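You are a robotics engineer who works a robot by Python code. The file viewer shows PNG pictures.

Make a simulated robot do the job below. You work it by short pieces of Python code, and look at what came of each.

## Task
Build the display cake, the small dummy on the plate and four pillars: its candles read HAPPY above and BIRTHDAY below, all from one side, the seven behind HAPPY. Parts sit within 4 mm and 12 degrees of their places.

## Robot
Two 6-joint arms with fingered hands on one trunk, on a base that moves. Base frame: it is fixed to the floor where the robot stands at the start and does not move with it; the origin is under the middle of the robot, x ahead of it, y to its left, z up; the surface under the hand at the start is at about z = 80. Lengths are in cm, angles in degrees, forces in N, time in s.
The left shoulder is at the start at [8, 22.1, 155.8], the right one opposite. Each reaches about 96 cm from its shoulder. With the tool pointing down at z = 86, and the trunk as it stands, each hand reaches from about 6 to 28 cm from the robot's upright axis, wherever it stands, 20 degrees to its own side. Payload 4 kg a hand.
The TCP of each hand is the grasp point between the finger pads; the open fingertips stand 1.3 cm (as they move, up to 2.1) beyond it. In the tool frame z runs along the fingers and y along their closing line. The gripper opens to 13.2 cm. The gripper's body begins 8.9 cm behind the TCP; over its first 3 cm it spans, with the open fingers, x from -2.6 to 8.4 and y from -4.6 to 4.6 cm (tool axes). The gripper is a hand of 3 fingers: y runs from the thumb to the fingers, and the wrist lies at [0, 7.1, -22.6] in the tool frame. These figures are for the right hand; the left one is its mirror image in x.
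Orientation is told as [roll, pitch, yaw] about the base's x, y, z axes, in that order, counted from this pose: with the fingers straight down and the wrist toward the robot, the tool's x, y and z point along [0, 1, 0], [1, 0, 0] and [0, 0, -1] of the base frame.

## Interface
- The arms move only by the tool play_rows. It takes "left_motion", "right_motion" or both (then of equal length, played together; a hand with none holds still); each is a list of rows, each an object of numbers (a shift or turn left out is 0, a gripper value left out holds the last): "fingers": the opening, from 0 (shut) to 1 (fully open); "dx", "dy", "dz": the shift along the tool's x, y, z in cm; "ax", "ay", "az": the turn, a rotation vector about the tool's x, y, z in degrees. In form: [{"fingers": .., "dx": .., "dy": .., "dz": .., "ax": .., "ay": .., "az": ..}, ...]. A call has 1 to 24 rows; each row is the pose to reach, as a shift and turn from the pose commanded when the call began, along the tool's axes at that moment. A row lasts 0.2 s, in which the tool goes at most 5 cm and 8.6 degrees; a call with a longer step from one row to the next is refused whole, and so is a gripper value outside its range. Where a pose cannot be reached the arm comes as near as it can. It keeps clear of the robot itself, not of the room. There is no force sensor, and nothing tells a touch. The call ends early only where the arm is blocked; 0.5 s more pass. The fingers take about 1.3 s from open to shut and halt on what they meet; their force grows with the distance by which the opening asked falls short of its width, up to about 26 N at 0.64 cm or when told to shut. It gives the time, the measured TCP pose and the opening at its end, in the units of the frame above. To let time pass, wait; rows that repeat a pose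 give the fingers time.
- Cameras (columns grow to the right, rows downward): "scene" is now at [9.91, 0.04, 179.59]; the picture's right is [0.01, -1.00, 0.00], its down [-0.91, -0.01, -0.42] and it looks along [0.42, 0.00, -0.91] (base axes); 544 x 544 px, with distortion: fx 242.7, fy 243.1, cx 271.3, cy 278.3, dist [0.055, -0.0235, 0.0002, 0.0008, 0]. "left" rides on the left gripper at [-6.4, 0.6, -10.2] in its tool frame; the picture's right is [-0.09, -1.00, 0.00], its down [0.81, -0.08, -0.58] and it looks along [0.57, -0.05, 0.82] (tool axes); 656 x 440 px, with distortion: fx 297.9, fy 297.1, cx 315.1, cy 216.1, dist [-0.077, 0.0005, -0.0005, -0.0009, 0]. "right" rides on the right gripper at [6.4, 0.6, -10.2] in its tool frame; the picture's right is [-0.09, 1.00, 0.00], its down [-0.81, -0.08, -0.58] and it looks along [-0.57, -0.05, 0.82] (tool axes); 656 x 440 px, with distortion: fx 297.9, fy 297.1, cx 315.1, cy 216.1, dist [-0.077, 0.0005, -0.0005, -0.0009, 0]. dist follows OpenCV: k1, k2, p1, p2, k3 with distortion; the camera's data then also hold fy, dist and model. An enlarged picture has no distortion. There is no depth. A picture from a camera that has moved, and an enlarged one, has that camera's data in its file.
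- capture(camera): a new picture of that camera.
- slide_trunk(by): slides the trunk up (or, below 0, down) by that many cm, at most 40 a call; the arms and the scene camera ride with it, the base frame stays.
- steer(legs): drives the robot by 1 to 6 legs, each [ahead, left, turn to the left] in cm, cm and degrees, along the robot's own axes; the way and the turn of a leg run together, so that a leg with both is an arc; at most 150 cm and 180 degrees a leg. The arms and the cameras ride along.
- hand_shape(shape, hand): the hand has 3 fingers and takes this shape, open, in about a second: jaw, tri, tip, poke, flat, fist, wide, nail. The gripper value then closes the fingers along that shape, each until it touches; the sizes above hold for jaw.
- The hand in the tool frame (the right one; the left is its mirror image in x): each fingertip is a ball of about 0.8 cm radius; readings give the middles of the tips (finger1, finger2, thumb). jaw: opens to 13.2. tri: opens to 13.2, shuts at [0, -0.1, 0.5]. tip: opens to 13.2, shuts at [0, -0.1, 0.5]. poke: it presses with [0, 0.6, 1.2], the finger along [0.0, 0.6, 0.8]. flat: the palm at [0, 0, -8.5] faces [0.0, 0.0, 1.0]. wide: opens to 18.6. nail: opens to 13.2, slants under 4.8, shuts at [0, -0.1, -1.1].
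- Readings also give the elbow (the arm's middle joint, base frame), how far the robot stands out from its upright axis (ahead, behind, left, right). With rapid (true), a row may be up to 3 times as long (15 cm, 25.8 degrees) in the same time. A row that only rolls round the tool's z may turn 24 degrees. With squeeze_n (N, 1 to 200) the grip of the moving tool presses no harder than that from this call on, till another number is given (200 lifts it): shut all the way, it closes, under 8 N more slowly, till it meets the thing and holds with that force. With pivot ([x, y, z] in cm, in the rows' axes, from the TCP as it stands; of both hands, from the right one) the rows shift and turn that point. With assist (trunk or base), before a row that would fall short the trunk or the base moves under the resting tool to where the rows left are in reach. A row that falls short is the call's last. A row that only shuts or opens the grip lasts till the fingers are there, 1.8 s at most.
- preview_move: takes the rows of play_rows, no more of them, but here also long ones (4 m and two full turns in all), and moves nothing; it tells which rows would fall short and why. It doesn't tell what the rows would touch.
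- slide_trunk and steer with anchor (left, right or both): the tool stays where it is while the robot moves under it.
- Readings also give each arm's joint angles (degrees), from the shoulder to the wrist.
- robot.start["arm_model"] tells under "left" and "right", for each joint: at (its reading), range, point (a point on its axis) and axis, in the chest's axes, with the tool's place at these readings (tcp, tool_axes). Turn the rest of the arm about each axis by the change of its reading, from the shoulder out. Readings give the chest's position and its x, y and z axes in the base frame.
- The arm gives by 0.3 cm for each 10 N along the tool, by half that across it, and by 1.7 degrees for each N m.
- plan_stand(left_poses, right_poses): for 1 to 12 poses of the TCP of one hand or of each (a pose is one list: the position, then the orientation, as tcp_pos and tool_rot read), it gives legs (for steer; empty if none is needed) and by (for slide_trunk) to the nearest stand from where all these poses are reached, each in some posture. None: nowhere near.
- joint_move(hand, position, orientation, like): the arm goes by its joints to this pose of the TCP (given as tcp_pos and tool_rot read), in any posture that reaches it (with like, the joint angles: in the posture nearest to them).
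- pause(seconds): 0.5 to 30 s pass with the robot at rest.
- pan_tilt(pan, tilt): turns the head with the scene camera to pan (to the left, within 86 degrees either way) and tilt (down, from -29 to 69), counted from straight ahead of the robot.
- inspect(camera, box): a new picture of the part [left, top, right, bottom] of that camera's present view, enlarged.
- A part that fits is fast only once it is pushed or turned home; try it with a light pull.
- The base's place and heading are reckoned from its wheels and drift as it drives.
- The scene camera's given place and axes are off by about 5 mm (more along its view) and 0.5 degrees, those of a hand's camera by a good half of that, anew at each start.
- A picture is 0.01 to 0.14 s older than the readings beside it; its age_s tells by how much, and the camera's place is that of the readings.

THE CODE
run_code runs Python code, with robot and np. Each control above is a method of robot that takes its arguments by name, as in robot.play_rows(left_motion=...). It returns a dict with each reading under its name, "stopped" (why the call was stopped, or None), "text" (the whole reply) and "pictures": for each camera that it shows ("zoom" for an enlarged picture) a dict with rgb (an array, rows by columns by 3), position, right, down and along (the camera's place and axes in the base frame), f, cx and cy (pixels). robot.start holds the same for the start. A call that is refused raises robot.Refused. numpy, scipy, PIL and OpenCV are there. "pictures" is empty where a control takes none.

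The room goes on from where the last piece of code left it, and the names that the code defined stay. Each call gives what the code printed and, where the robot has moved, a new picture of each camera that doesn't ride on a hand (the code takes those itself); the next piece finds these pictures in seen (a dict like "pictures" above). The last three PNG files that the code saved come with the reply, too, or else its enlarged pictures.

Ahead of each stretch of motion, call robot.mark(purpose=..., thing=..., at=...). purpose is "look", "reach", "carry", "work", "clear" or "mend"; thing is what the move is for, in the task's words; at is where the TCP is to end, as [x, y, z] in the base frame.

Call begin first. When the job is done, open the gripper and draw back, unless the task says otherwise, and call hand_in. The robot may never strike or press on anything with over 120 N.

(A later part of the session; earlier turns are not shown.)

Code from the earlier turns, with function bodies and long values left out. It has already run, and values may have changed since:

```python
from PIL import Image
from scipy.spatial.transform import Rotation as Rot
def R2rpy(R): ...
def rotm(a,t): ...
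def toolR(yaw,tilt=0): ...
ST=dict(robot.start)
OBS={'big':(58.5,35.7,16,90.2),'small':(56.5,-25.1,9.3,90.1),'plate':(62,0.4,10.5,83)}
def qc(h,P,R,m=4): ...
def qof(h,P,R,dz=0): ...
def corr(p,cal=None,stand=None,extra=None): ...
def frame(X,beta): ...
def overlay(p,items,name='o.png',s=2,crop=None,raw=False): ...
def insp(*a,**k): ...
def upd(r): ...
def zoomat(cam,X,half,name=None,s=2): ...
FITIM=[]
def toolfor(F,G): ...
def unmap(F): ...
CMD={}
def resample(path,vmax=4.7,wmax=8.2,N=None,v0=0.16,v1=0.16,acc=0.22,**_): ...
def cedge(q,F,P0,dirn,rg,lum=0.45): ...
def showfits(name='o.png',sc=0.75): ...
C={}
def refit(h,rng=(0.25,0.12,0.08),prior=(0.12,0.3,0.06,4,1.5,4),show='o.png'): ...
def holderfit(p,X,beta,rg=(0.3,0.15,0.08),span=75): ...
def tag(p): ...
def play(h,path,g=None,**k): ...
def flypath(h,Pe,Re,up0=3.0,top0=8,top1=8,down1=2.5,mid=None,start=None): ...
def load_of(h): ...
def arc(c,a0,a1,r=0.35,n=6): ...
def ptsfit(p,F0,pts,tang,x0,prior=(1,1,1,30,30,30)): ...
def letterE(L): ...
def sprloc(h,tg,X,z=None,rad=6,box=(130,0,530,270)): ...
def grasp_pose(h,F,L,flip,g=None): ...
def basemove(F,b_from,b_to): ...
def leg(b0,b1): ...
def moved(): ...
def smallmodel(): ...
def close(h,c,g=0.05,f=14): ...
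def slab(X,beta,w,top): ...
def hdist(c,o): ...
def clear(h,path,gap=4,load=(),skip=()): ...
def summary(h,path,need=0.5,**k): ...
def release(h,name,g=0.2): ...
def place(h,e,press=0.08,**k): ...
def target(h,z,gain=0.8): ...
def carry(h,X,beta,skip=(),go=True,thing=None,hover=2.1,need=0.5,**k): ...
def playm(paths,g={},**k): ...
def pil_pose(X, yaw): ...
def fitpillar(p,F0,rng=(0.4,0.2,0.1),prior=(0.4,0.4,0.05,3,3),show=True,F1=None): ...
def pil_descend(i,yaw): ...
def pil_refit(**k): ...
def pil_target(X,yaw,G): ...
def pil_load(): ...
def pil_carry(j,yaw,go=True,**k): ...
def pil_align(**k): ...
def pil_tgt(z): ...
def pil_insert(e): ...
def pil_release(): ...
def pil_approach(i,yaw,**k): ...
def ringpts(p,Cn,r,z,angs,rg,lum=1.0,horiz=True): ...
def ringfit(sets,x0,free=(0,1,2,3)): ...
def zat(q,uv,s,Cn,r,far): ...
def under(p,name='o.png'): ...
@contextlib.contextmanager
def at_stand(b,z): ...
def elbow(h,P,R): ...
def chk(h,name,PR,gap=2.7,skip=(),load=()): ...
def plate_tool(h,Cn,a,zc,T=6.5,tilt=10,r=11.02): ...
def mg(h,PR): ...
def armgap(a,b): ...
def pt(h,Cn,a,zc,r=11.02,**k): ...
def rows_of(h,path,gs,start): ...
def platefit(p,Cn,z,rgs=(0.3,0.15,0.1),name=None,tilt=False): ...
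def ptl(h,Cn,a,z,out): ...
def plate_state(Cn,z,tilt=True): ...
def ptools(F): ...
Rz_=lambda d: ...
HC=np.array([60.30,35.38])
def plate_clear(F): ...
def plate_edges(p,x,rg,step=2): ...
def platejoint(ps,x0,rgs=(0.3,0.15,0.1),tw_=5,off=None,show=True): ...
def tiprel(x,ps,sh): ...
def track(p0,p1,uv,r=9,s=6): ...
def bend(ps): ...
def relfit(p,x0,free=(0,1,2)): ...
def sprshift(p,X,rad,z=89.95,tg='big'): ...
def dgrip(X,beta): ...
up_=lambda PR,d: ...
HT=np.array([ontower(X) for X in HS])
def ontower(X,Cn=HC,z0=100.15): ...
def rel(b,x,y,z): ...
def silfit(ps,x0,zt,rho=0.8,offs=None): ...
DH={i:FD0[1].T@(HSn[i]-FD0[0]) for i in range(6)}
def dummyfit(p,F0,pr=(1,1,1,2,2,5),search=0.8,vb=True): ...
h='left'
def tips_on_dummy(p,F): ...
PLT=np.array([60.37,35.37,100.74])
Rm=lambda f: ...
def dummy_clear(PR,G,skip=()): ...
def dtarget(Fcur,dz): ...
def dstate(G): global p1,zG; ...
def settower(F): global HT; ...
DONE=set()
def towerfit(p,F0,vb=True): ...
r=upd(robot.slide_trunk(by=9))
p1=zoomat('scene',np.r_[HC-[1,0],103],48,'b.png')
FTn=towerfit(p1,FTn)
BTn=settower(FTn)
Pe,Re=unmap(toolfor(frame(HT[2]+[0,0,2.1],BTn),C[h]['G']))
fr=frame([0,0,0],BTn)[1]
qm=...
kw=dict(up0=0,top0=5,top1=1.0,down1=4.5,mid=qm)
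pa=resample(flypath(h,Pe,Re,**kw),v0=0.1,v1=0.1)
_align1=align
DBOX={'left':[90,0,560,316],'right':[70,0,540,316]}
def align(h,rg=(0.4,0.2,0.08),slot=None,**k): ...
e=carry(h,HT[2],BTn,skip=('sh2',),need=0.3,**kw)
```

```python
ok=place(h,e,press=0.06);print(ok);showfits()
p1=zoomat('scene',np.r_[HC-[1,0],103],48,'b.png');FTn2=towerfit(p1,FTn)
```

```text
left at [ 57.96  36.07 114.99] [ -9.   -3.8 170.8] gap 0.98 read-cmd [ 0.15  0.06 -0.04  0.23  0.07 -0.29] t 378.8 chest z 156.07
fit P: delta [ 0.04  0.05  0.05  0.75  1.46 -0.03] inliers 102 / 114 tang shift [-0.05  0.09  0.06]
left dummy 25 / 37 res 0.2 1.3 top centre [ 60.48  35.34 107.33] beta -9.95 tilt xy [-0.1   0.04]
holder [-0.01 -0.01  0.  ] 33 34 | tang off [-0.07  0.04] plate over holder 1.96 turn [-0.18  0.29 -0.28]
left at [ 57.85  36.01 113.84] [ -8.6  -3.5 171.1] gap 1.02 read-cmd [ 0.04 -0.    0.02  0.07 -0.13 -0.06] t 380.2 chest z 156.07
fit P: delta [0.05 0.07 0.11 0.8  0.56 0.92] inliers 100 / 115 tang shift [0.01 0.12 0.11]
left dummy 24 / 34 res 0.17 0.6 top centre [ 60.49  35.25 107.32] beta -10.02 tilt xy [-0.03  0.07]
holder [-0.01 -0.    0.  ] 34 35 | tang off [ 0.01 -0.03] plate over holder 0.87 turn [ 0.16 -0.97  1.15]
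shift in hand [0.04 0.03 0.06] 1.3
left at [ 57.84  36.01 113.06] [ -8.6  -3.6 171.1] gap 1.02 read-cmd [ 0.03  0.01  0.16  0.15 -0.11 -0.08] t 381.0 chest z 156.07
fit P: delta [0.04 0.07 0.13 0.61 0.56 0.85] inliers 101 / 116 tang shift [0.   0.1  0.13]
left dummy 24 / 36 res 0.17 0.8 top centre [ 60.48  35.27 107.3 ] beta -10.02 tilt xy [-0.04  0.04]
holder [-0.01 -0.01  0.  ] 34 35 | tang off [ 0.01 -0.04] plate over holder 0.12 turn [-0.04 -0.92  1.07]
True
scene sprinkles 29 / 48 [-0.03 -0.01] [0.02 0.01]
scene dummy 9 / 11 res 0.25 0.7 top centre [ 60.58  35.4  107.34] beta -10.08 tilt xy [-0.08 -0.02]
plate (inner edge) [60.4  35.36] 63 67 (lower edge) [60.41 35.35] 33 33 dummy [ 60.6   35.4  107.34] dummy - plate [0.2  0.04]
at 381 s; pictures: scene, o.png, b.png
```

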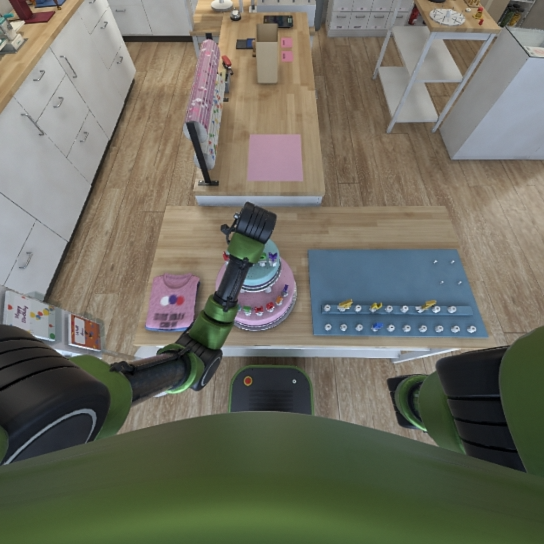

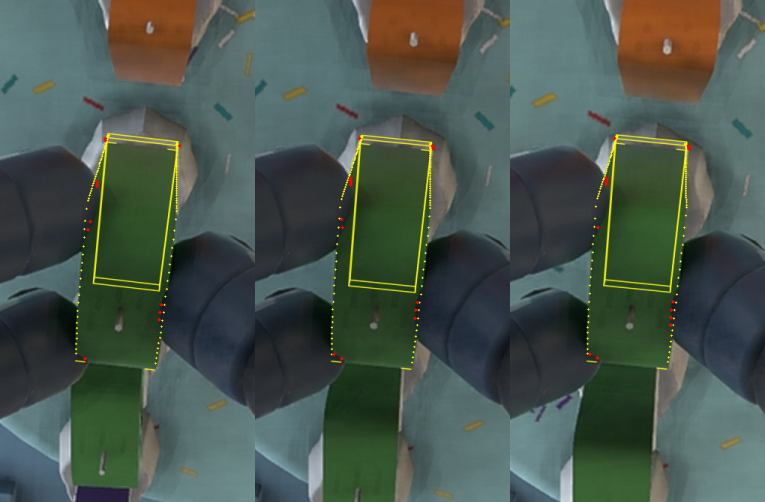

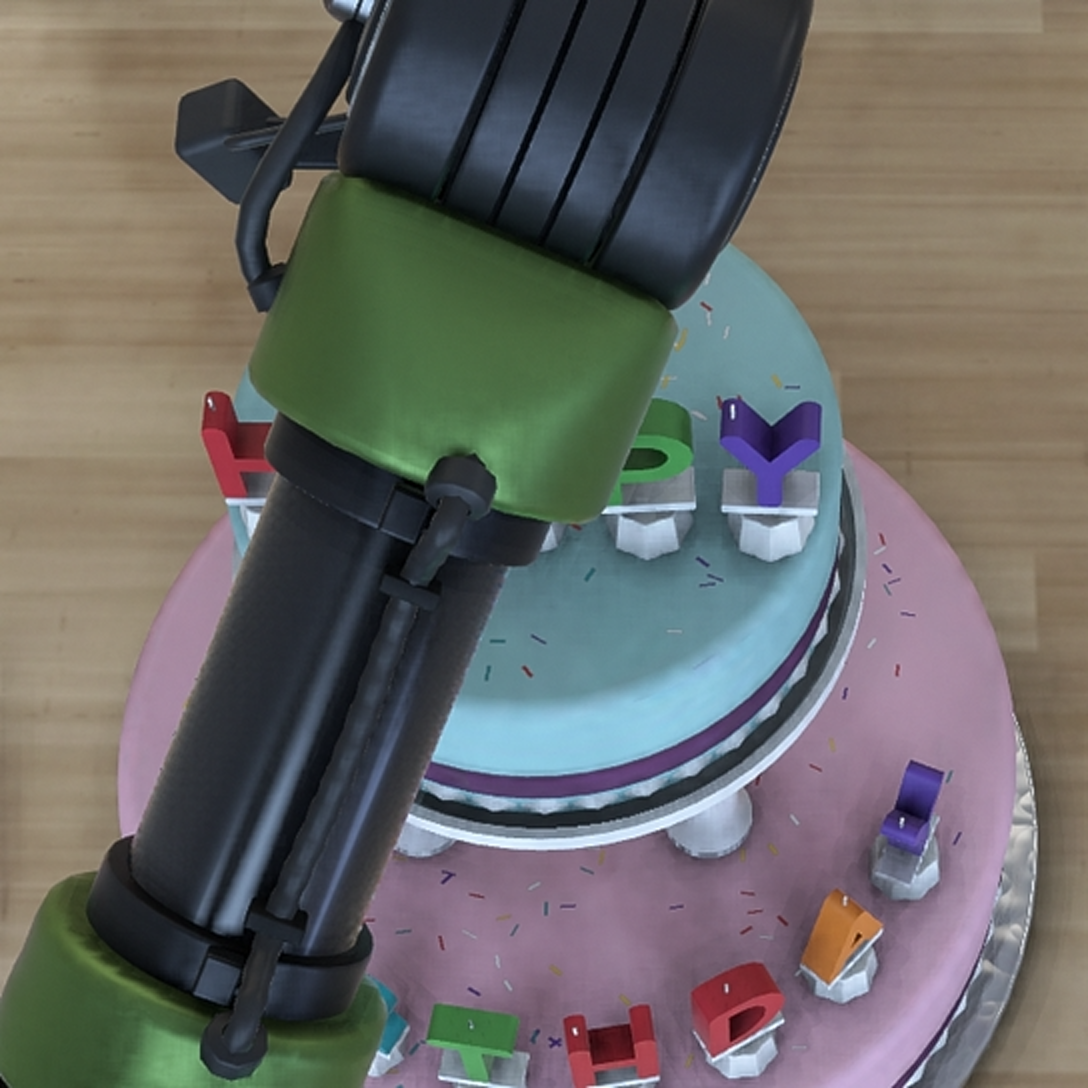

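```python
DONE.add('sh2');BTn=settower(FTn)
refit('right');showfits()
PLw=(np.array([43,66,119.]),toolR(-115));print(qof('left',*PLw).round(0),mg('left',PLw))
pl=flypath('left',*PLw,up0=4,top0=3.5,top1=1,down1=0);a=resample(pl,v0=0.1)
for PR,c_ in zip(a,clear('left',a,gap=2.6,skip=('sh2',))): print(PR[0].round(1),R2rpy(PR[1]).round(0),qof('left',*PR).round(0),mg('left',PR),c_[1])
Pe,Re=unmap(toolfor(frame(HT[5]+[0,0,2.1],BTn),C['right']['G']))
qm=[qc('right',Pe+fr@[22,-3,3.5],Rz_(-16)@Re),qc('right',Pe+fr@[6,0.5,4.5],Rz_(-2)@Re)]
pr=flypath('right',Pe,Re,up0=0,top0=2,top1=1,down1=2.5,mid=qm);b=resample(pr,v1=0.1)
for PR,c_ in zip(b,clear('right',b,gap=1,load=load_of('right'),skip=('sh5',))): print(PR[0].round(1),R2rpy(PR[1]).round(0),qof('right',*PR).round(0),mg('right',PR),elbow('right',*PR),c_[1])
print(len(a),len(b))
```

```text
fit 7: delta [-0.   -0.03  0.23 -0.03  0.67  1.28] inliers 225 / 239 tang shift [-0.04 -0.03  0.23]
[  15.  -13.  152.  -36. -112. -142.] 3
[ 57.8  36.  113.9] [ -9.  -4. 171.] [ -27.   10.  116.  -22.  -96. -164.] 8 (1.0, 'sh3', 0)
[ 57.8  36.  115.8] [ -9.  -4. 171.] [ -27.   12.  118.  -22.  -99. -165.] 7 (1.3, 'sh3', 0)
[ 57.9  37.3 117.9] [ -8.  -3. 174.] [ -26.   13.  120.  -23. -102. -165.] 6 (2.5, 'sh1', 2)
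[ 57.8  40.8 118.4] [  -8.   -3. -180.] [ -22.   11.  124.  -24. -104. -164.] 8 (2.7, 'sh1', 2)
[ 57.2  44.8 118.6] [  -7.   -2. -172.] [ -18.    9.  127.  -26. -105. -162.] 9 (3.0, 'sh0', 2)
[ 56.3  48.7 118.6] [  -6.   -2. -164.] [ -13.    6.  131.  -27. -106. -159.] 8 (5.3, 'sh0', 2)
[ 55.   52.3 118.7] [  -5.   -1. -157.] [  -9.    3.  134.  -29. -107. -157.] 7 (7.9, 'sh0', 0)
[ 53.3  55.6 118.7] [  -4.   -1. -149.] [  -4.    0.  138.  -30. -108. -154.] 6 (11.0, 'sh0', 0)
[ 51.4  58.6 118.8] [  -3.   -0. -141.] [   0.   -3.  141.  -32. -109. -152.] 5 (14.2, 'sh0', 0)
[ 49.2  61.4 119. ] [  -2.    0. -133.] [   5.   -6.  145.  -33. -110. -149.] 5 (17.3, 'sh0', 0)
[ 47.   63.5 119.1] [  -1.    1. -126.] [   9.   -8.  148.  -34. -111. -147.] 4 (19.9, 'sh0', 6)
[ 45.2  64.9 119.2] [  -0.    1. -121.] [  12.  -10.  150.  -35. -111. -145.] 3 (21.8, 'sh0', 6)
[ 43.8  65.7 119.2] [   0.    0. -117.] [  14.  -12.  151.  -36. -112. -143.] 3 (23.1, 'sh0', 6)
[ 43.  66. 119.] [   0.   -0. -115.] [  15.  -13.  152.  -36. -112. -142.] 3 (23.7, 'sh0', 6)
[  7.  -29.3 114.6] [-0. -3. 44.] [ -82.   10.  118.   24. -100.  146.] 15 [  9. -32.] (32.5, 'N1', 13)
[  9.1 -29.6 115.1] [ 0. -3. 47.] [ -80.   10.  119.   24. -101.  147.] 14 [  9. -33.] (30.8, 'N1', 13)
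[ 12.2 -29.8 115.6] [ 0. -4. 52.] [ -76.   11.  119.   24. -101.  148.] 13 [ 10. -33.] (28.2, 'N1', 13)
[ 16.4 -29.8 116.2] [ 0. -4. 58.] [ -70.   12.  119.   24. -102.  149.] 13 [ 11. -33.] (25.0, 'N1', 13)
[ 20.9 -29.3 116.8] [ 0. -4. 64.] [ -65.   12.  119.   23. -102.  149.] 12 [ 13. -33.] (21.9, 'N1', 13)
[ 25.3 -28.3 117.3] [ 0. -4. 71.] [ -59.   13.  119.   23. -103.  150.] 12 [ 14. -33.] (19.5, 'N1', 13)
[ 29.7 -26.9 117.8] [ 0. -4. 78.] [ -53.   14.  119.   23. -103.  151.] 11 [ 15. -32.] (17.6, 'N1', 11)
[ 33.9 -25.1 118.2] [ 0. -4. 84.] [ -47.   14.  119.   22. -104.  152.] 11 [ 16. -32.] (16.4, 'N1', 11)
[ 37.8 -22.9 118.6] [ 0. -4. 91.] [ -42.   15.  119.   22. -104.  153.] 10 [ 18. -31.] (16.4, 'N1', 11)
[ 41.6 -20.3 119. ] [ 0. -4. 97.] [ -36.   16.  119.   22. -105.  154.] 10 [ 19. -30.] (17.6, 'N1', 11)
[ 45.1 -17.4 119.4] [  0.  -4. 104.] [ -30.   16.  119.   21. -105.  154.] 10 [ 20. -29.] (19.7, 'N1', 11)
[ 48.3 -14.1 119.8] [  0.  -4. 110.] [ -25.   17.  119.   21. -105.  155.] 9 [ 21. -28.] (22.0, 'N', 11)
[ 51.1 -10.6 120.2] [  0.  -4. 116.] [ -19.   18.  119.   21. -105.  156.] 9 [ 22. -27.] (21.2, 'N4', 11)
[ 53.7  -6.8 120.6] [  0.  -4. 123.] [ -13.   18.  118.   20. -106.  156.] 9 [ 23. -26.] (21.0, 'N4', 11)
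[ 55.9  -2.8 121. ] [  0.  -4. 129.] [  -8.   19.  118.   20. -106.  157.] 9 [ 23. -24.] (21.5, 'N4', 11)
[ 57.7   1.4 121.3] [  0.  -4. 135.] [  -2.   20.  117.   20. -106.  158.] 9 [ 24. -23.] (22.5, 'N4', 11)
[ 59.2   5.7 121.7] [  1.  -4. 141.] [   3.   21.  116.   20. -106.  158.] 9 [ 25. -21.] (19.5, 'small', 13)
[ 60.4  10.1 122.1] [  1.  -4. 147.] [   8.   22.  115.   19. -106.  159.] 9 [ 25. -19.] (15.5, 'small', 13)
[ 61.4  14.6 122.4] [  1.  -4. 152.] [  14.   23.  114.   19. -105.  159.] 9 [ 25. -18.] (11.7, 'sh4', 13)
[ 62.2  19.1 122.7] [  1.  -4. 158.] [  19.   25.  112.   19. -105.  159.] 9 [ 26. -16.] (8.2, 'sh4', 13)
[ 63.   23.6 123. ] [  1.  -4. 162.] [  24.   27.  109.   19. -104.  158.] 10 [ 26. -14.] (6.2, 'sh4', 13)
[ 64.   28.1 123.1] [  1.  -4. 166.] [  28.   29.  105.   20. -103.  157.] 12 [ 27. -12.] (6.0, 'sh4', 12)
[ 64.6  31.9 122.8] [  1.  -4. 168.] [  32.   31.  101.   20. -101.  155.] 13 [ 27. -10.] (6.0, 'sh3', 12)
[ 64.7  34.6 121.9] [  1.  -4. 169.] [ 34.  32.  98.  21. -99. 153.] 15 [27. -9.] (5.1, 'small', 11)
[ 64.7  34.7 120. ] [  1.  -4. 169.] [ 34.  30.  97.  21. -97. 152.] 18 [26. -9.] (3.2, 'small', 11)
[ 64.7  34.7 119.1] [  1.  -4. 169.] [ 34.  30.  96.  21. -96. 152.] 19 [ 26. -10.] (2.2, 'small', 11)
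14 26
at 381 s; pictures: o.png
```

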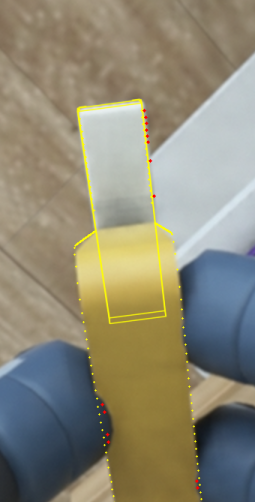

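```python
PLw=(np.array([52,68,116.]),toolR(-130));print(qof('left',*PLw).round(0),mg('left',PLw))
pl=flypath('left',*PLw,up0=4,top0=4.5,top1=2,down1=0)
PRm=(Pe+fr@[24,-3,2],Rz_(-18)@Re);pr=flypath('right',*PRm,up0=0,top0=1,top1=0.5,down1=0);b=resample(pr);a=resample(pl,v0=0.1,N=min(len(b),17));a=a+[a[-1]]*(len(b)-len(a))
summary('left',a,gap=2.6,skip=('sh2',));summary('right',b,gap=1,load=load_of('right'));armgap(a,b);print(max(qof('left',*x_)[2] for x_ in a))
release('left','sh2',g=0.19)
robot.mark(purpose='carry',thing='the seven',at=(Pe-[0,0,2.1]).round(1).tolist())
playm({'left':a,'right':b})
zl=zoomat('left',np.r_[HC,102],115,'a.png');zr=zoomat('right',np.r_[HC,102],115,'b.png');p1=zoomat('scene',np.r_[HC-[1,0],103],48,'c.png');FTn=towerfit(p1,FTn)
```

```text
[  19.   -5.  138.  -24. -100. -151.] 14
left 20 rows; clearance [1.0, 1.0, 1.5, 2.8, 3.1, 3.3, 3.4, 4.1, 6.2, 8.9, 11.6, 14.1, 16.3, 18.0, 19.4, 20.3, 20.7, 20.7, 20.7, 20.7] min (1.0, 'sh3', 0) joint margin 6.0
right 20 rows; clearance [32.3, 30.4, 27.9, 24.7, 21.5, 19.0, 17.0, 15.7, 15.5, 16.6, 18.7, 20.8, 20.0, 19.5, 19.8, 20.6, 19.7, 16.8, 14.8, 13.6] min (13.6, 'sh4', 13) joint margin 9.0
between the arms [35, 35, 35, 35, 36, 36, 37, 37, 38, 38, 37, 37, 36, 36, 34, 33, 32, 31, 31, 30]
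137.62650336509645
left gap 2.53 [[-1.26, 2.0, 0.53], [1.18, 2.05, 0.48], [0.04, -2.01, 0.44]]
left at [ 52.21  68.13 116.03] [  -0.2   -0.2 -129.9] gap 2.58 read-cmd [ 0.23  0.14  0.04 -0.02  0.25  0.16] t 387.5 chest z 156.09
right at [ 57.48  11.64 121.13] [  0.6  -3.7 151.1] gap 1.01 read-cmd [-0.17 -0.    0.11  0.14  0.02  0.06] t 387.5 chest z 156.09
scene sprinkles 39 / 69 [-0.02 -0.02] [0.01 0.01]
scene dummy 19 / 28 res 0.11 0.3 top centre [ 60.57  35.38 107.35] beta -10.07 tilt xy [-0.06  0.05]
plate (inner edge) [60.4  35.34] 84 86 (lower edge) [60.4  35.35] 35 35 dummy [ 60.59  35.4  107.35] dummy - plate [0.19 0.06]
at 387 s; pictures: scene, a.png, b.png, c.png
```

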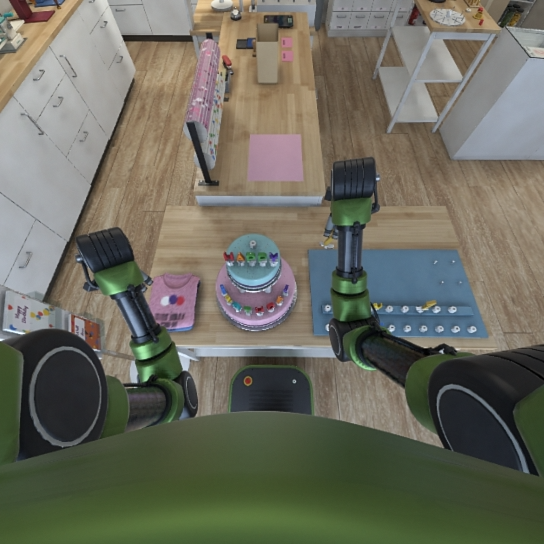

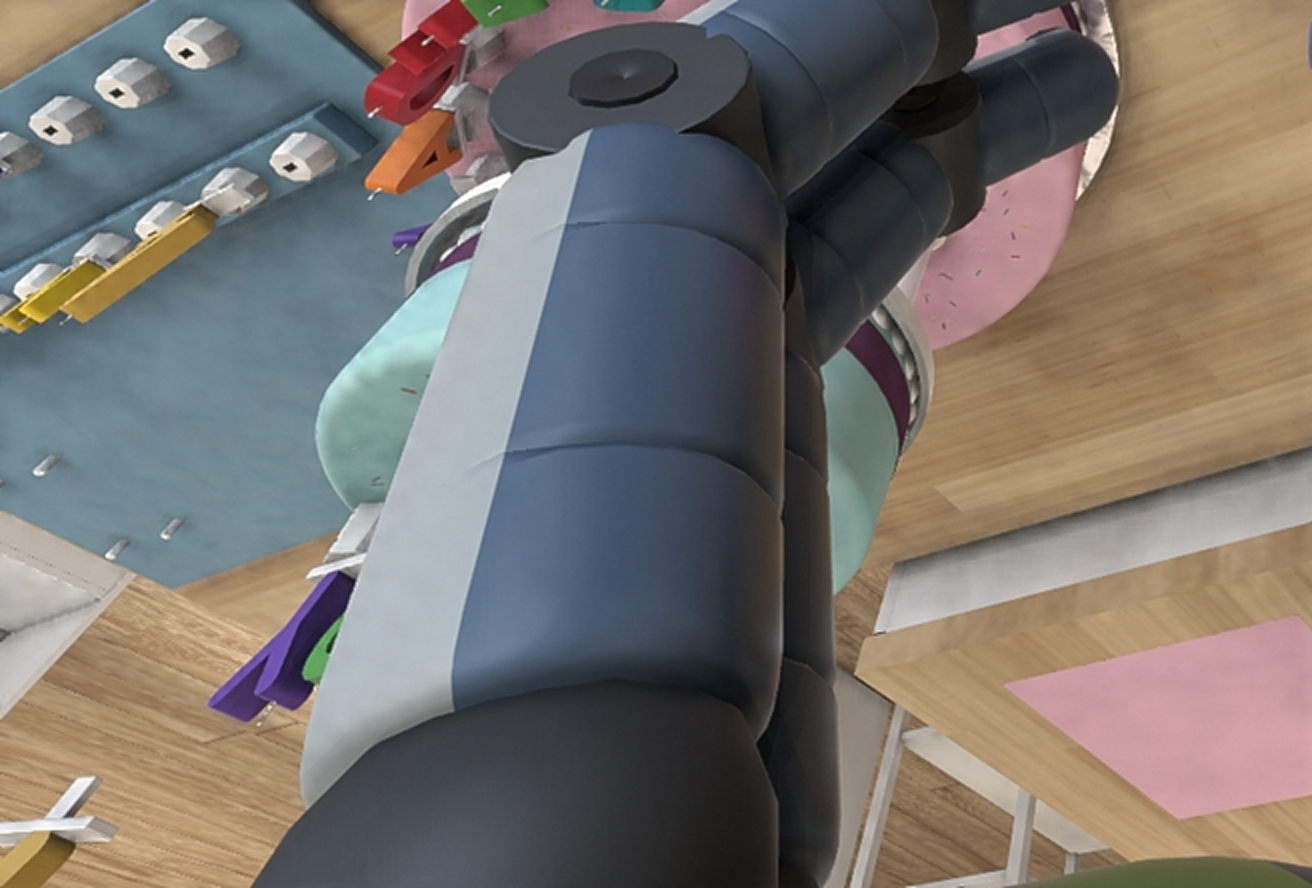

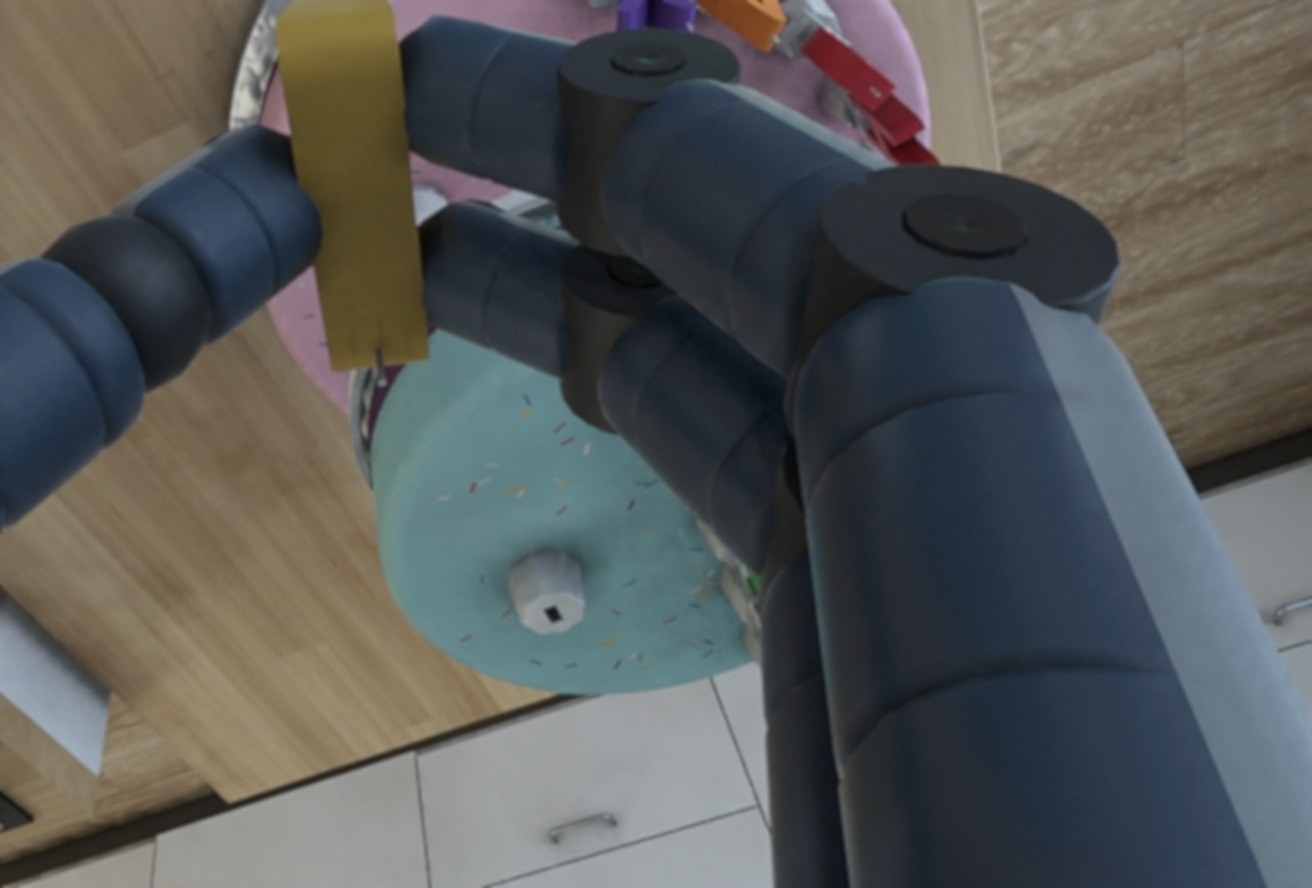

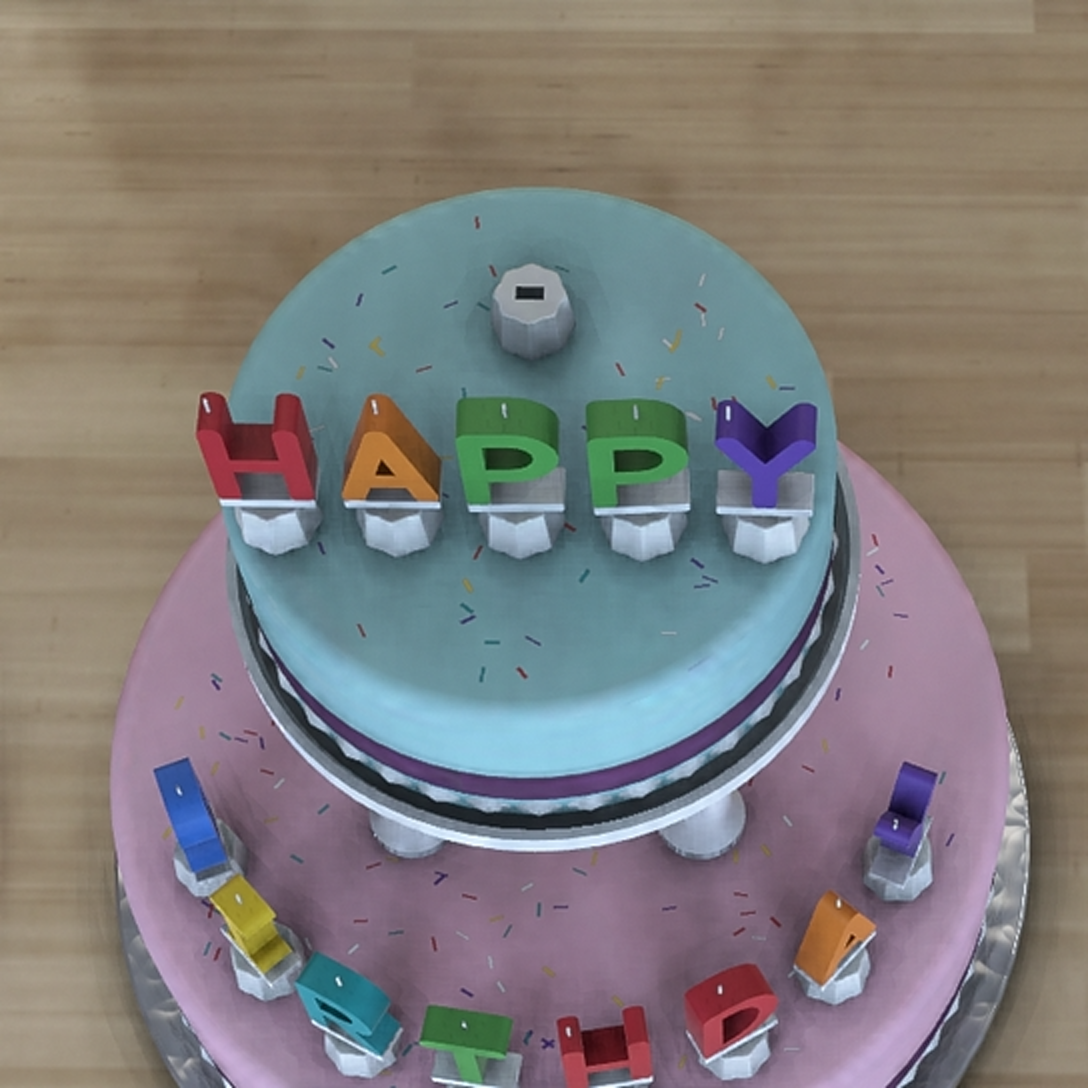

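```python
cam=corr(zl)['position'];v=cam[:2]-PLT[:2];az=np.degrees(np.arctan2(v[1],v[0]));dist=np.linalg.norm(v);at=np.degrees(np.arccos(10/dist));print(cam,az,at)
ims=[];res=[]
for sgn in(1,-1):
    a_=az+sgn*at;u=np.r_[np.cos(np.radians(a_)),np.sin(np.radians(a_)),0]
    z_=zoomat('left',PLT+9.7*u+[0,0,1.5],36);q=corr(z_)
    ring=lambda r,z:[((r*np.cos(t),r*np.sin(t),z),(r*np.cos(t+.03),r*np.sin(t+.03),z)) for t in np.arange(0,6.3,.08)]
    ims.append(overlay(z_,[((np.array([60.40,35.35,100.74]),np.eye(3)),ring(9.83,0)+ring(10.22,0),(255,0,0))],None,s=1))
    # wall silhouette: radial place of the edge, from the plate's centre
    aw=az+sgn*np.degrees(np.arccos(9.33/dist));uw=np.r_[np.cos(np.radians(aw)),np.sin(np.radians(aw)),0];Cw=np.array([60.40,35.35,0])
    E=[cedge(q,(Cw,np.eye(3)),9.33*uw+[0,0,z],uw,0.5,1.0) for z in np.arange(102.6,106.2,0.3)];w=[round(e[3],3) for e in E if e]
    Er=[]
    for da in np.arange(-8,9,2):
        ur=np.r_[np.cos(np.radians(a_+da)),np.sin(np.radians(a_+da)),0];e=cedge(q,(Cw,np.eye(3)),10.22*ur+[0,0,100.74],ur,0.3,1.0)
        if e: Er.append(round(e[3],3))
    print('dir',round(aw),'wall',w,'rim',Er)
Image.fromarray(np.hstack(ims)).save('a.png')
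```

```text
[ 46.95  71.79 126.51] 110.2195015376429 75.070982793359
dir 186 wall [np.float64(0.172), np.float64(0.026), np.float64(-0.158), np.float64(-0.162), np.float64(-0.176), np.float64(-0.171), np.float64(-0.17), np.float64(-0.172), np.float64(-0.171), np.float64(-0.173), np.float64(-0.172), np.float64(-0.174), np.float64(-0.175)] rim [np.float64(0.133), np.float64(0.088), np.float64(0.061), np.float64(0.041), np.float64(0.034), np.float64(0.047), np.float64(0.061), np.float64(0.061), np.float64(0.066)]
dir 34 wall [np.float64(0.189), np.float64(0.194), np.float64(0.16), np.float64(0.157), np.float64(0.152), np.float64(0.155), np.float64(0.154), np.float64(0.153), np.float64(0.157), np.float64(0.155), np.float64(0.156), np.float64(0.159), np.float64(0.16)] rim [np.float64(-0.13), np.float64(-0.124), np.float64(-0.129), np.float64(-0.14), np.float64(-0.131), np.float64(-0.117), np.float64(-0.101), np.float64(-0.079), np.float64(-0.043)]
at 387 s; pictures: a.png
```

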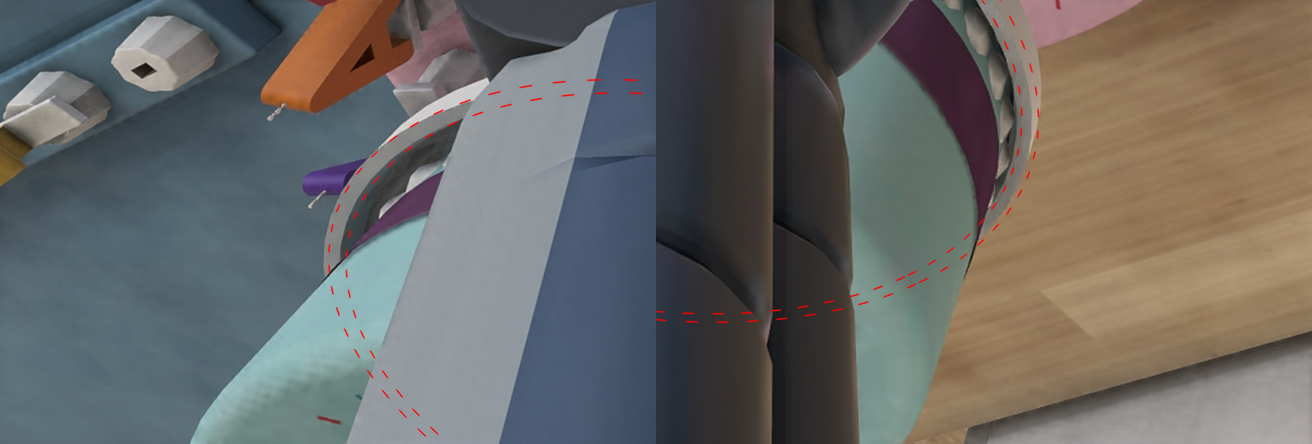

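```python
h='right';BTn=settower(FTn);C[h]['dum']=5
kw=dict(up0=0,top0=0.5,top1=1.2,down1=2.5,mid=[qc('right',Pe+fr@[7,0.5,3.8],Rz_(-3)@Re)])
e=carry(h,HT[5],BTn,skip=('sh5',),thing='the seven',**kw);showfits()
```

```text
right 10 rows; clearance [12.9, 11.5, 9.5, 7.3, 5.9, 5.7, 5.7, 5.0, 3.1, 2.2] min (2.2, 'small', 11) joint margin 9.0
right at [ 64.7   34.78 119.07] [  0.6  -3.6 169. ] gap 1.01 read-cmd [-0.05  0.07 -0.02  0.13 -0.12 -0.07] t 390.5 chest z 156.1
fit 7: delta [-0.08 -0.04  0.05 -0.41 -0.59  1.31] inliers 207 / 236 tang shift [-0.04 -0.07  0.05]
right dummy 16 / 28 res 0.34 1.2 top centre [ 60.51  35.35 107.33] beta -10.13 tilt xy [-0.1 -0. ]
holder [-0.06 -0.13  0.  ] 8 34 | tang off [-0.1   0.01] plate over holder 2.0 turn [-0.34 -1.17  0.05]
at 391 s; pictures: scene, o.png
```

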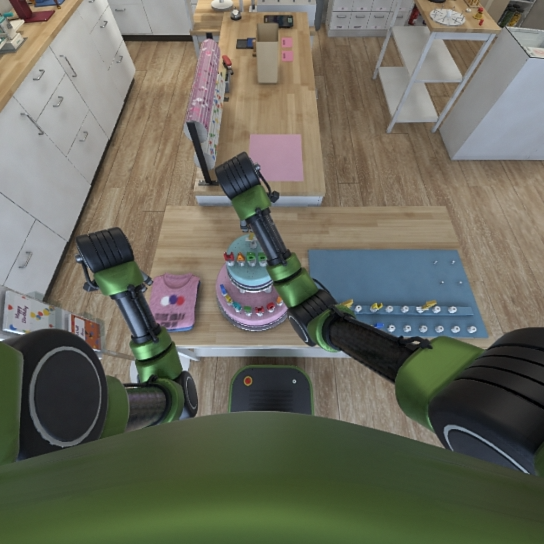

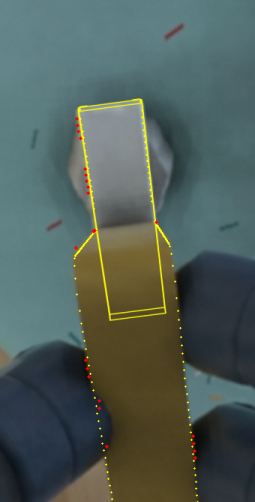

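```python
zs_=zoomat('scene',HT[5]+[0,0,1.5],16,'a.png');zl2=zoomat('left',HT[5]+[0,0,1.5],30,'b.png')
```

```text
at 391 s; pictures: a.png, b.png
```

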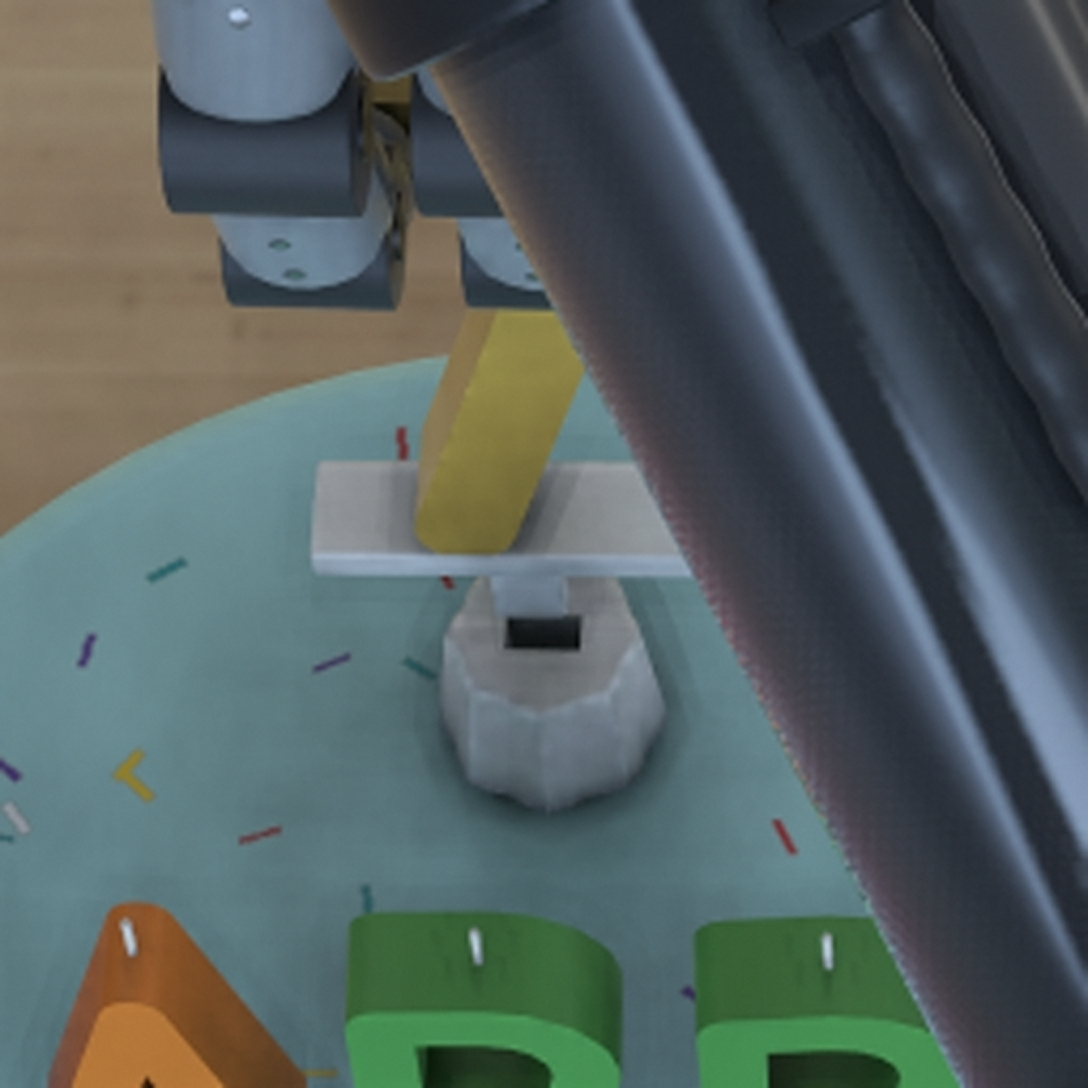

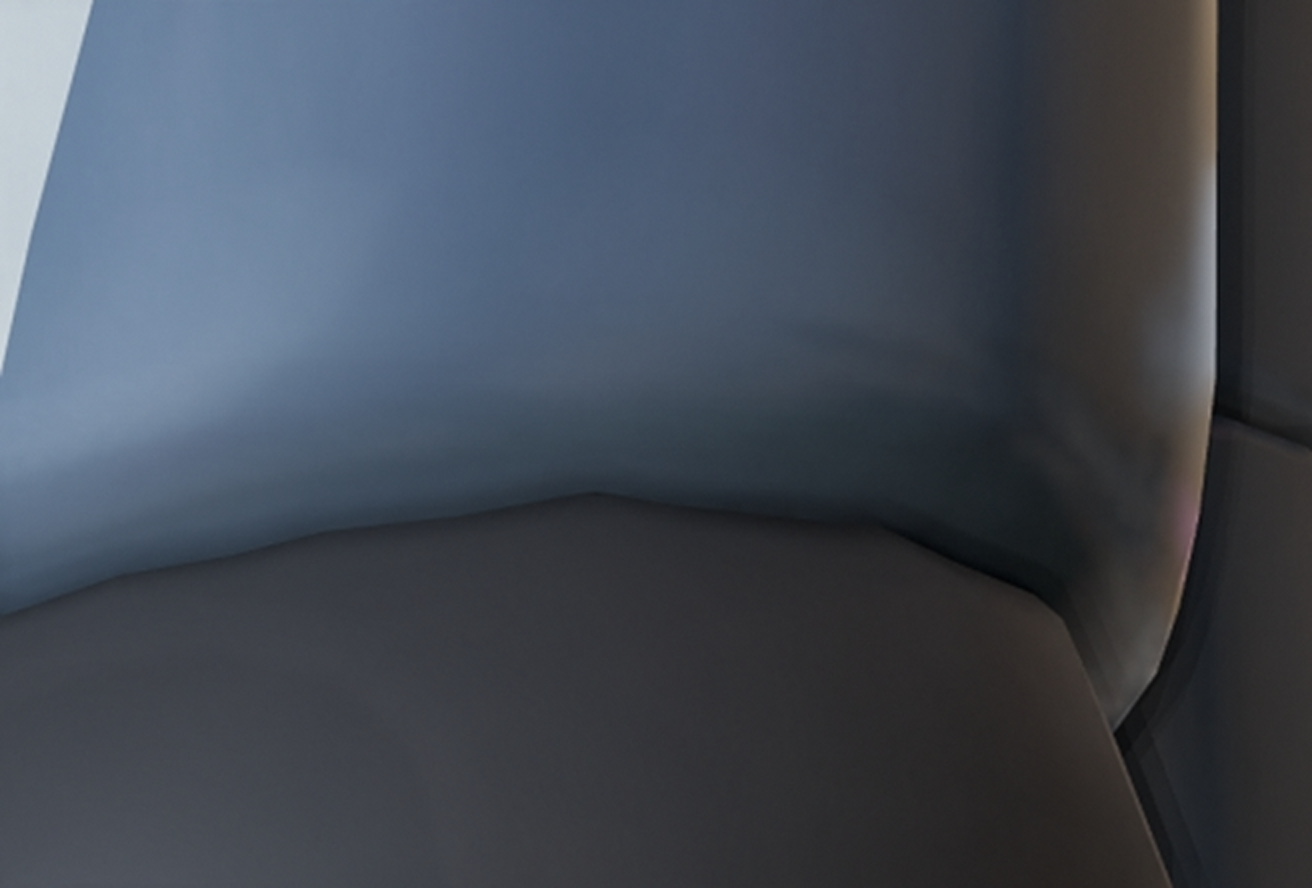

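```python
ok=place(h,e,press=0.06);print(ok);showfits()
zs_=zoomat('scene',HT[5]+[0,0,1.5],16,'a.png')
```

```text
right at [ 64.6   34.54 117.91] [ -0.5  -3.5 169. ] gap 1.01 read-cmd [-0.03  0.09  0.09 -0.02  0.34 -0.08] t 391.7 chest z 156.1
fit 7: delta [-0.09 -0.07  0.13 -0.66  0.37  1.24] inliers 201 / 237 tang shift [-0.12 -0.11  0.13]
right dummy 14 / 23 res 0.37 0.8 top centre [ 60.47  35.48 107.26] beta -10.16 tilt xy [-0.09 -0.08]
holder [-0.01  0.07  0.  ] 18 34 | tang off [ 0.03 -0.01] plate over holder 1.0 turn [-0.48  0.84 -0.04]
shift in hand [-0.05 -0.04  0.08] 1.0
right at [ 64.58  34.47 116.99] [ -0.5  -3.5 169.1] gap 1.01 read-cmd [-0.07 -0.03 -0.01 -0.02  0.36  0.07] t 392.6 chest z 156.1
fit 7: delta [-0.07 -0.03  0.31 -0.21  1.87  1.36] inliers 208 / 239 tang shift [-0.19 -0.04  0.31]
right dummy 14 / 20 res 0.4 1.0 top centre [ 60.51  35.46 107.23] beta -10.1 tilt xy [-0.09 -0.09]
holder [-0.01  0.02  0.  ] 18 34 | tang off [0.02 0.01] plate over holder 0.29 turn [-0.02  2.33  0.1 ]
True
at 393 s; pictures: scene, o.png, a.png
```

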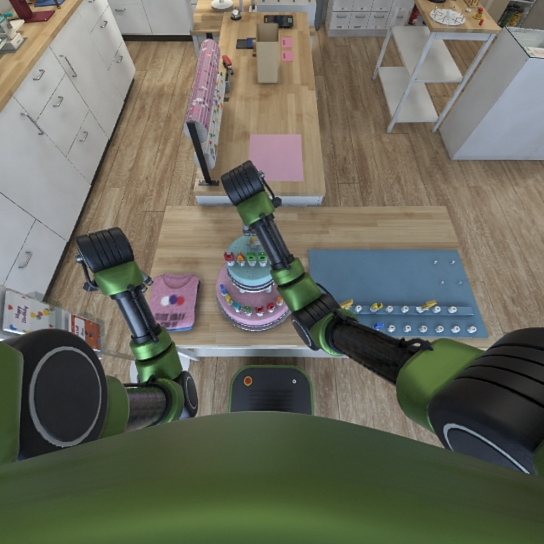

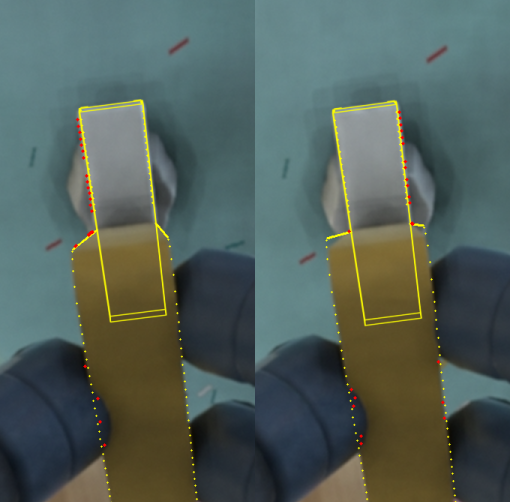

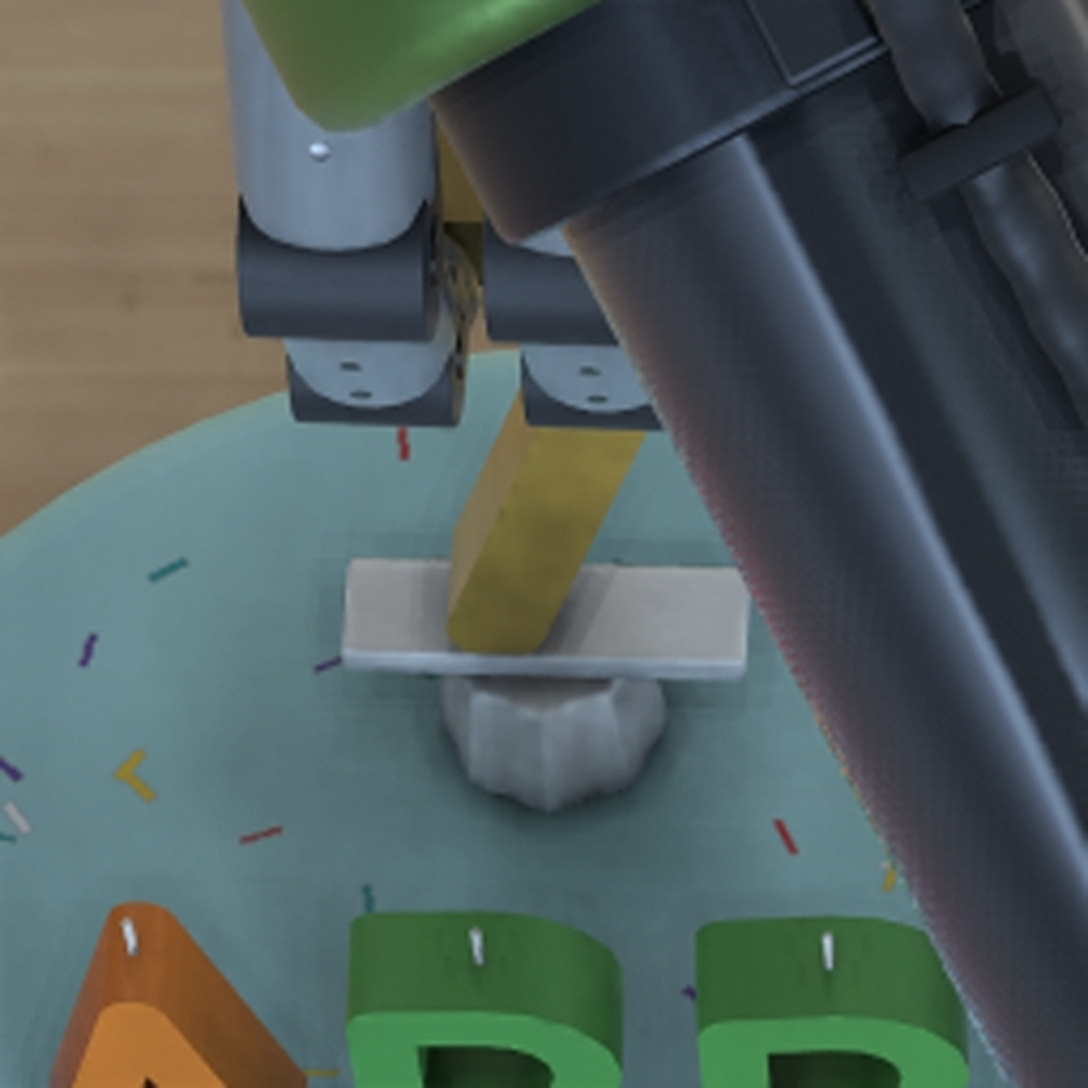

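```python
z0_=zs_;P,R=CMD[h];play(h,[(P+[0,0.04,-0.12],R),(P+[0,0.06,-0.22],R)])
zs_=zoomat('scene',HT[5]+[0,0,1.5],16,'a.png')
print('base ends',track(z0_,zs_,(180,330),14),track(z0_,zs_,(362,333),14),'holder',track(z0_,zs_,(275,395),14),'finger',track(z0_,zs_,(170,185),20))
e=align(h,rng=(0.2,0.1,0.08),prior=(0.15,0.3,0.25,5,1.5,4));FITIM.clear()
```

```text
right at [ 64.57  34.52 116.88] [ -0.5  -3.5 169.1] gap 1.02 read-cmd [-0.08 -0.06  0.18 -0.02  0.28 -0.03] t 393.2 chest z 156.11
base ends (array([ 0.33, -0.33]), 0.99) (array([ 0.17, -0.83]), 0.99) holder (array([ 2.  , -0.83]), 0.97) finger (array([-1.17,  0.5 ]), 0.99)
fit 7: delta [-0.09 -0.03  0.21 -0.26  0.84  1.19] inliers 205 / 240 tang shift [-0.14 -0.05  0.21]
right dummy 13 / 22 res 0.44 0.7 top centre [ 60.49  35.46 107.13] beta -10.17 tilt xy [-0.09 -0.07]
holder [-0.    0.06  0.  ] 18 34 | tang off [0.02 0.01] plate over holder 0.17 turn [-0.04  1.31 -0.06]
at 393 s; pictures: scene, a.png
```

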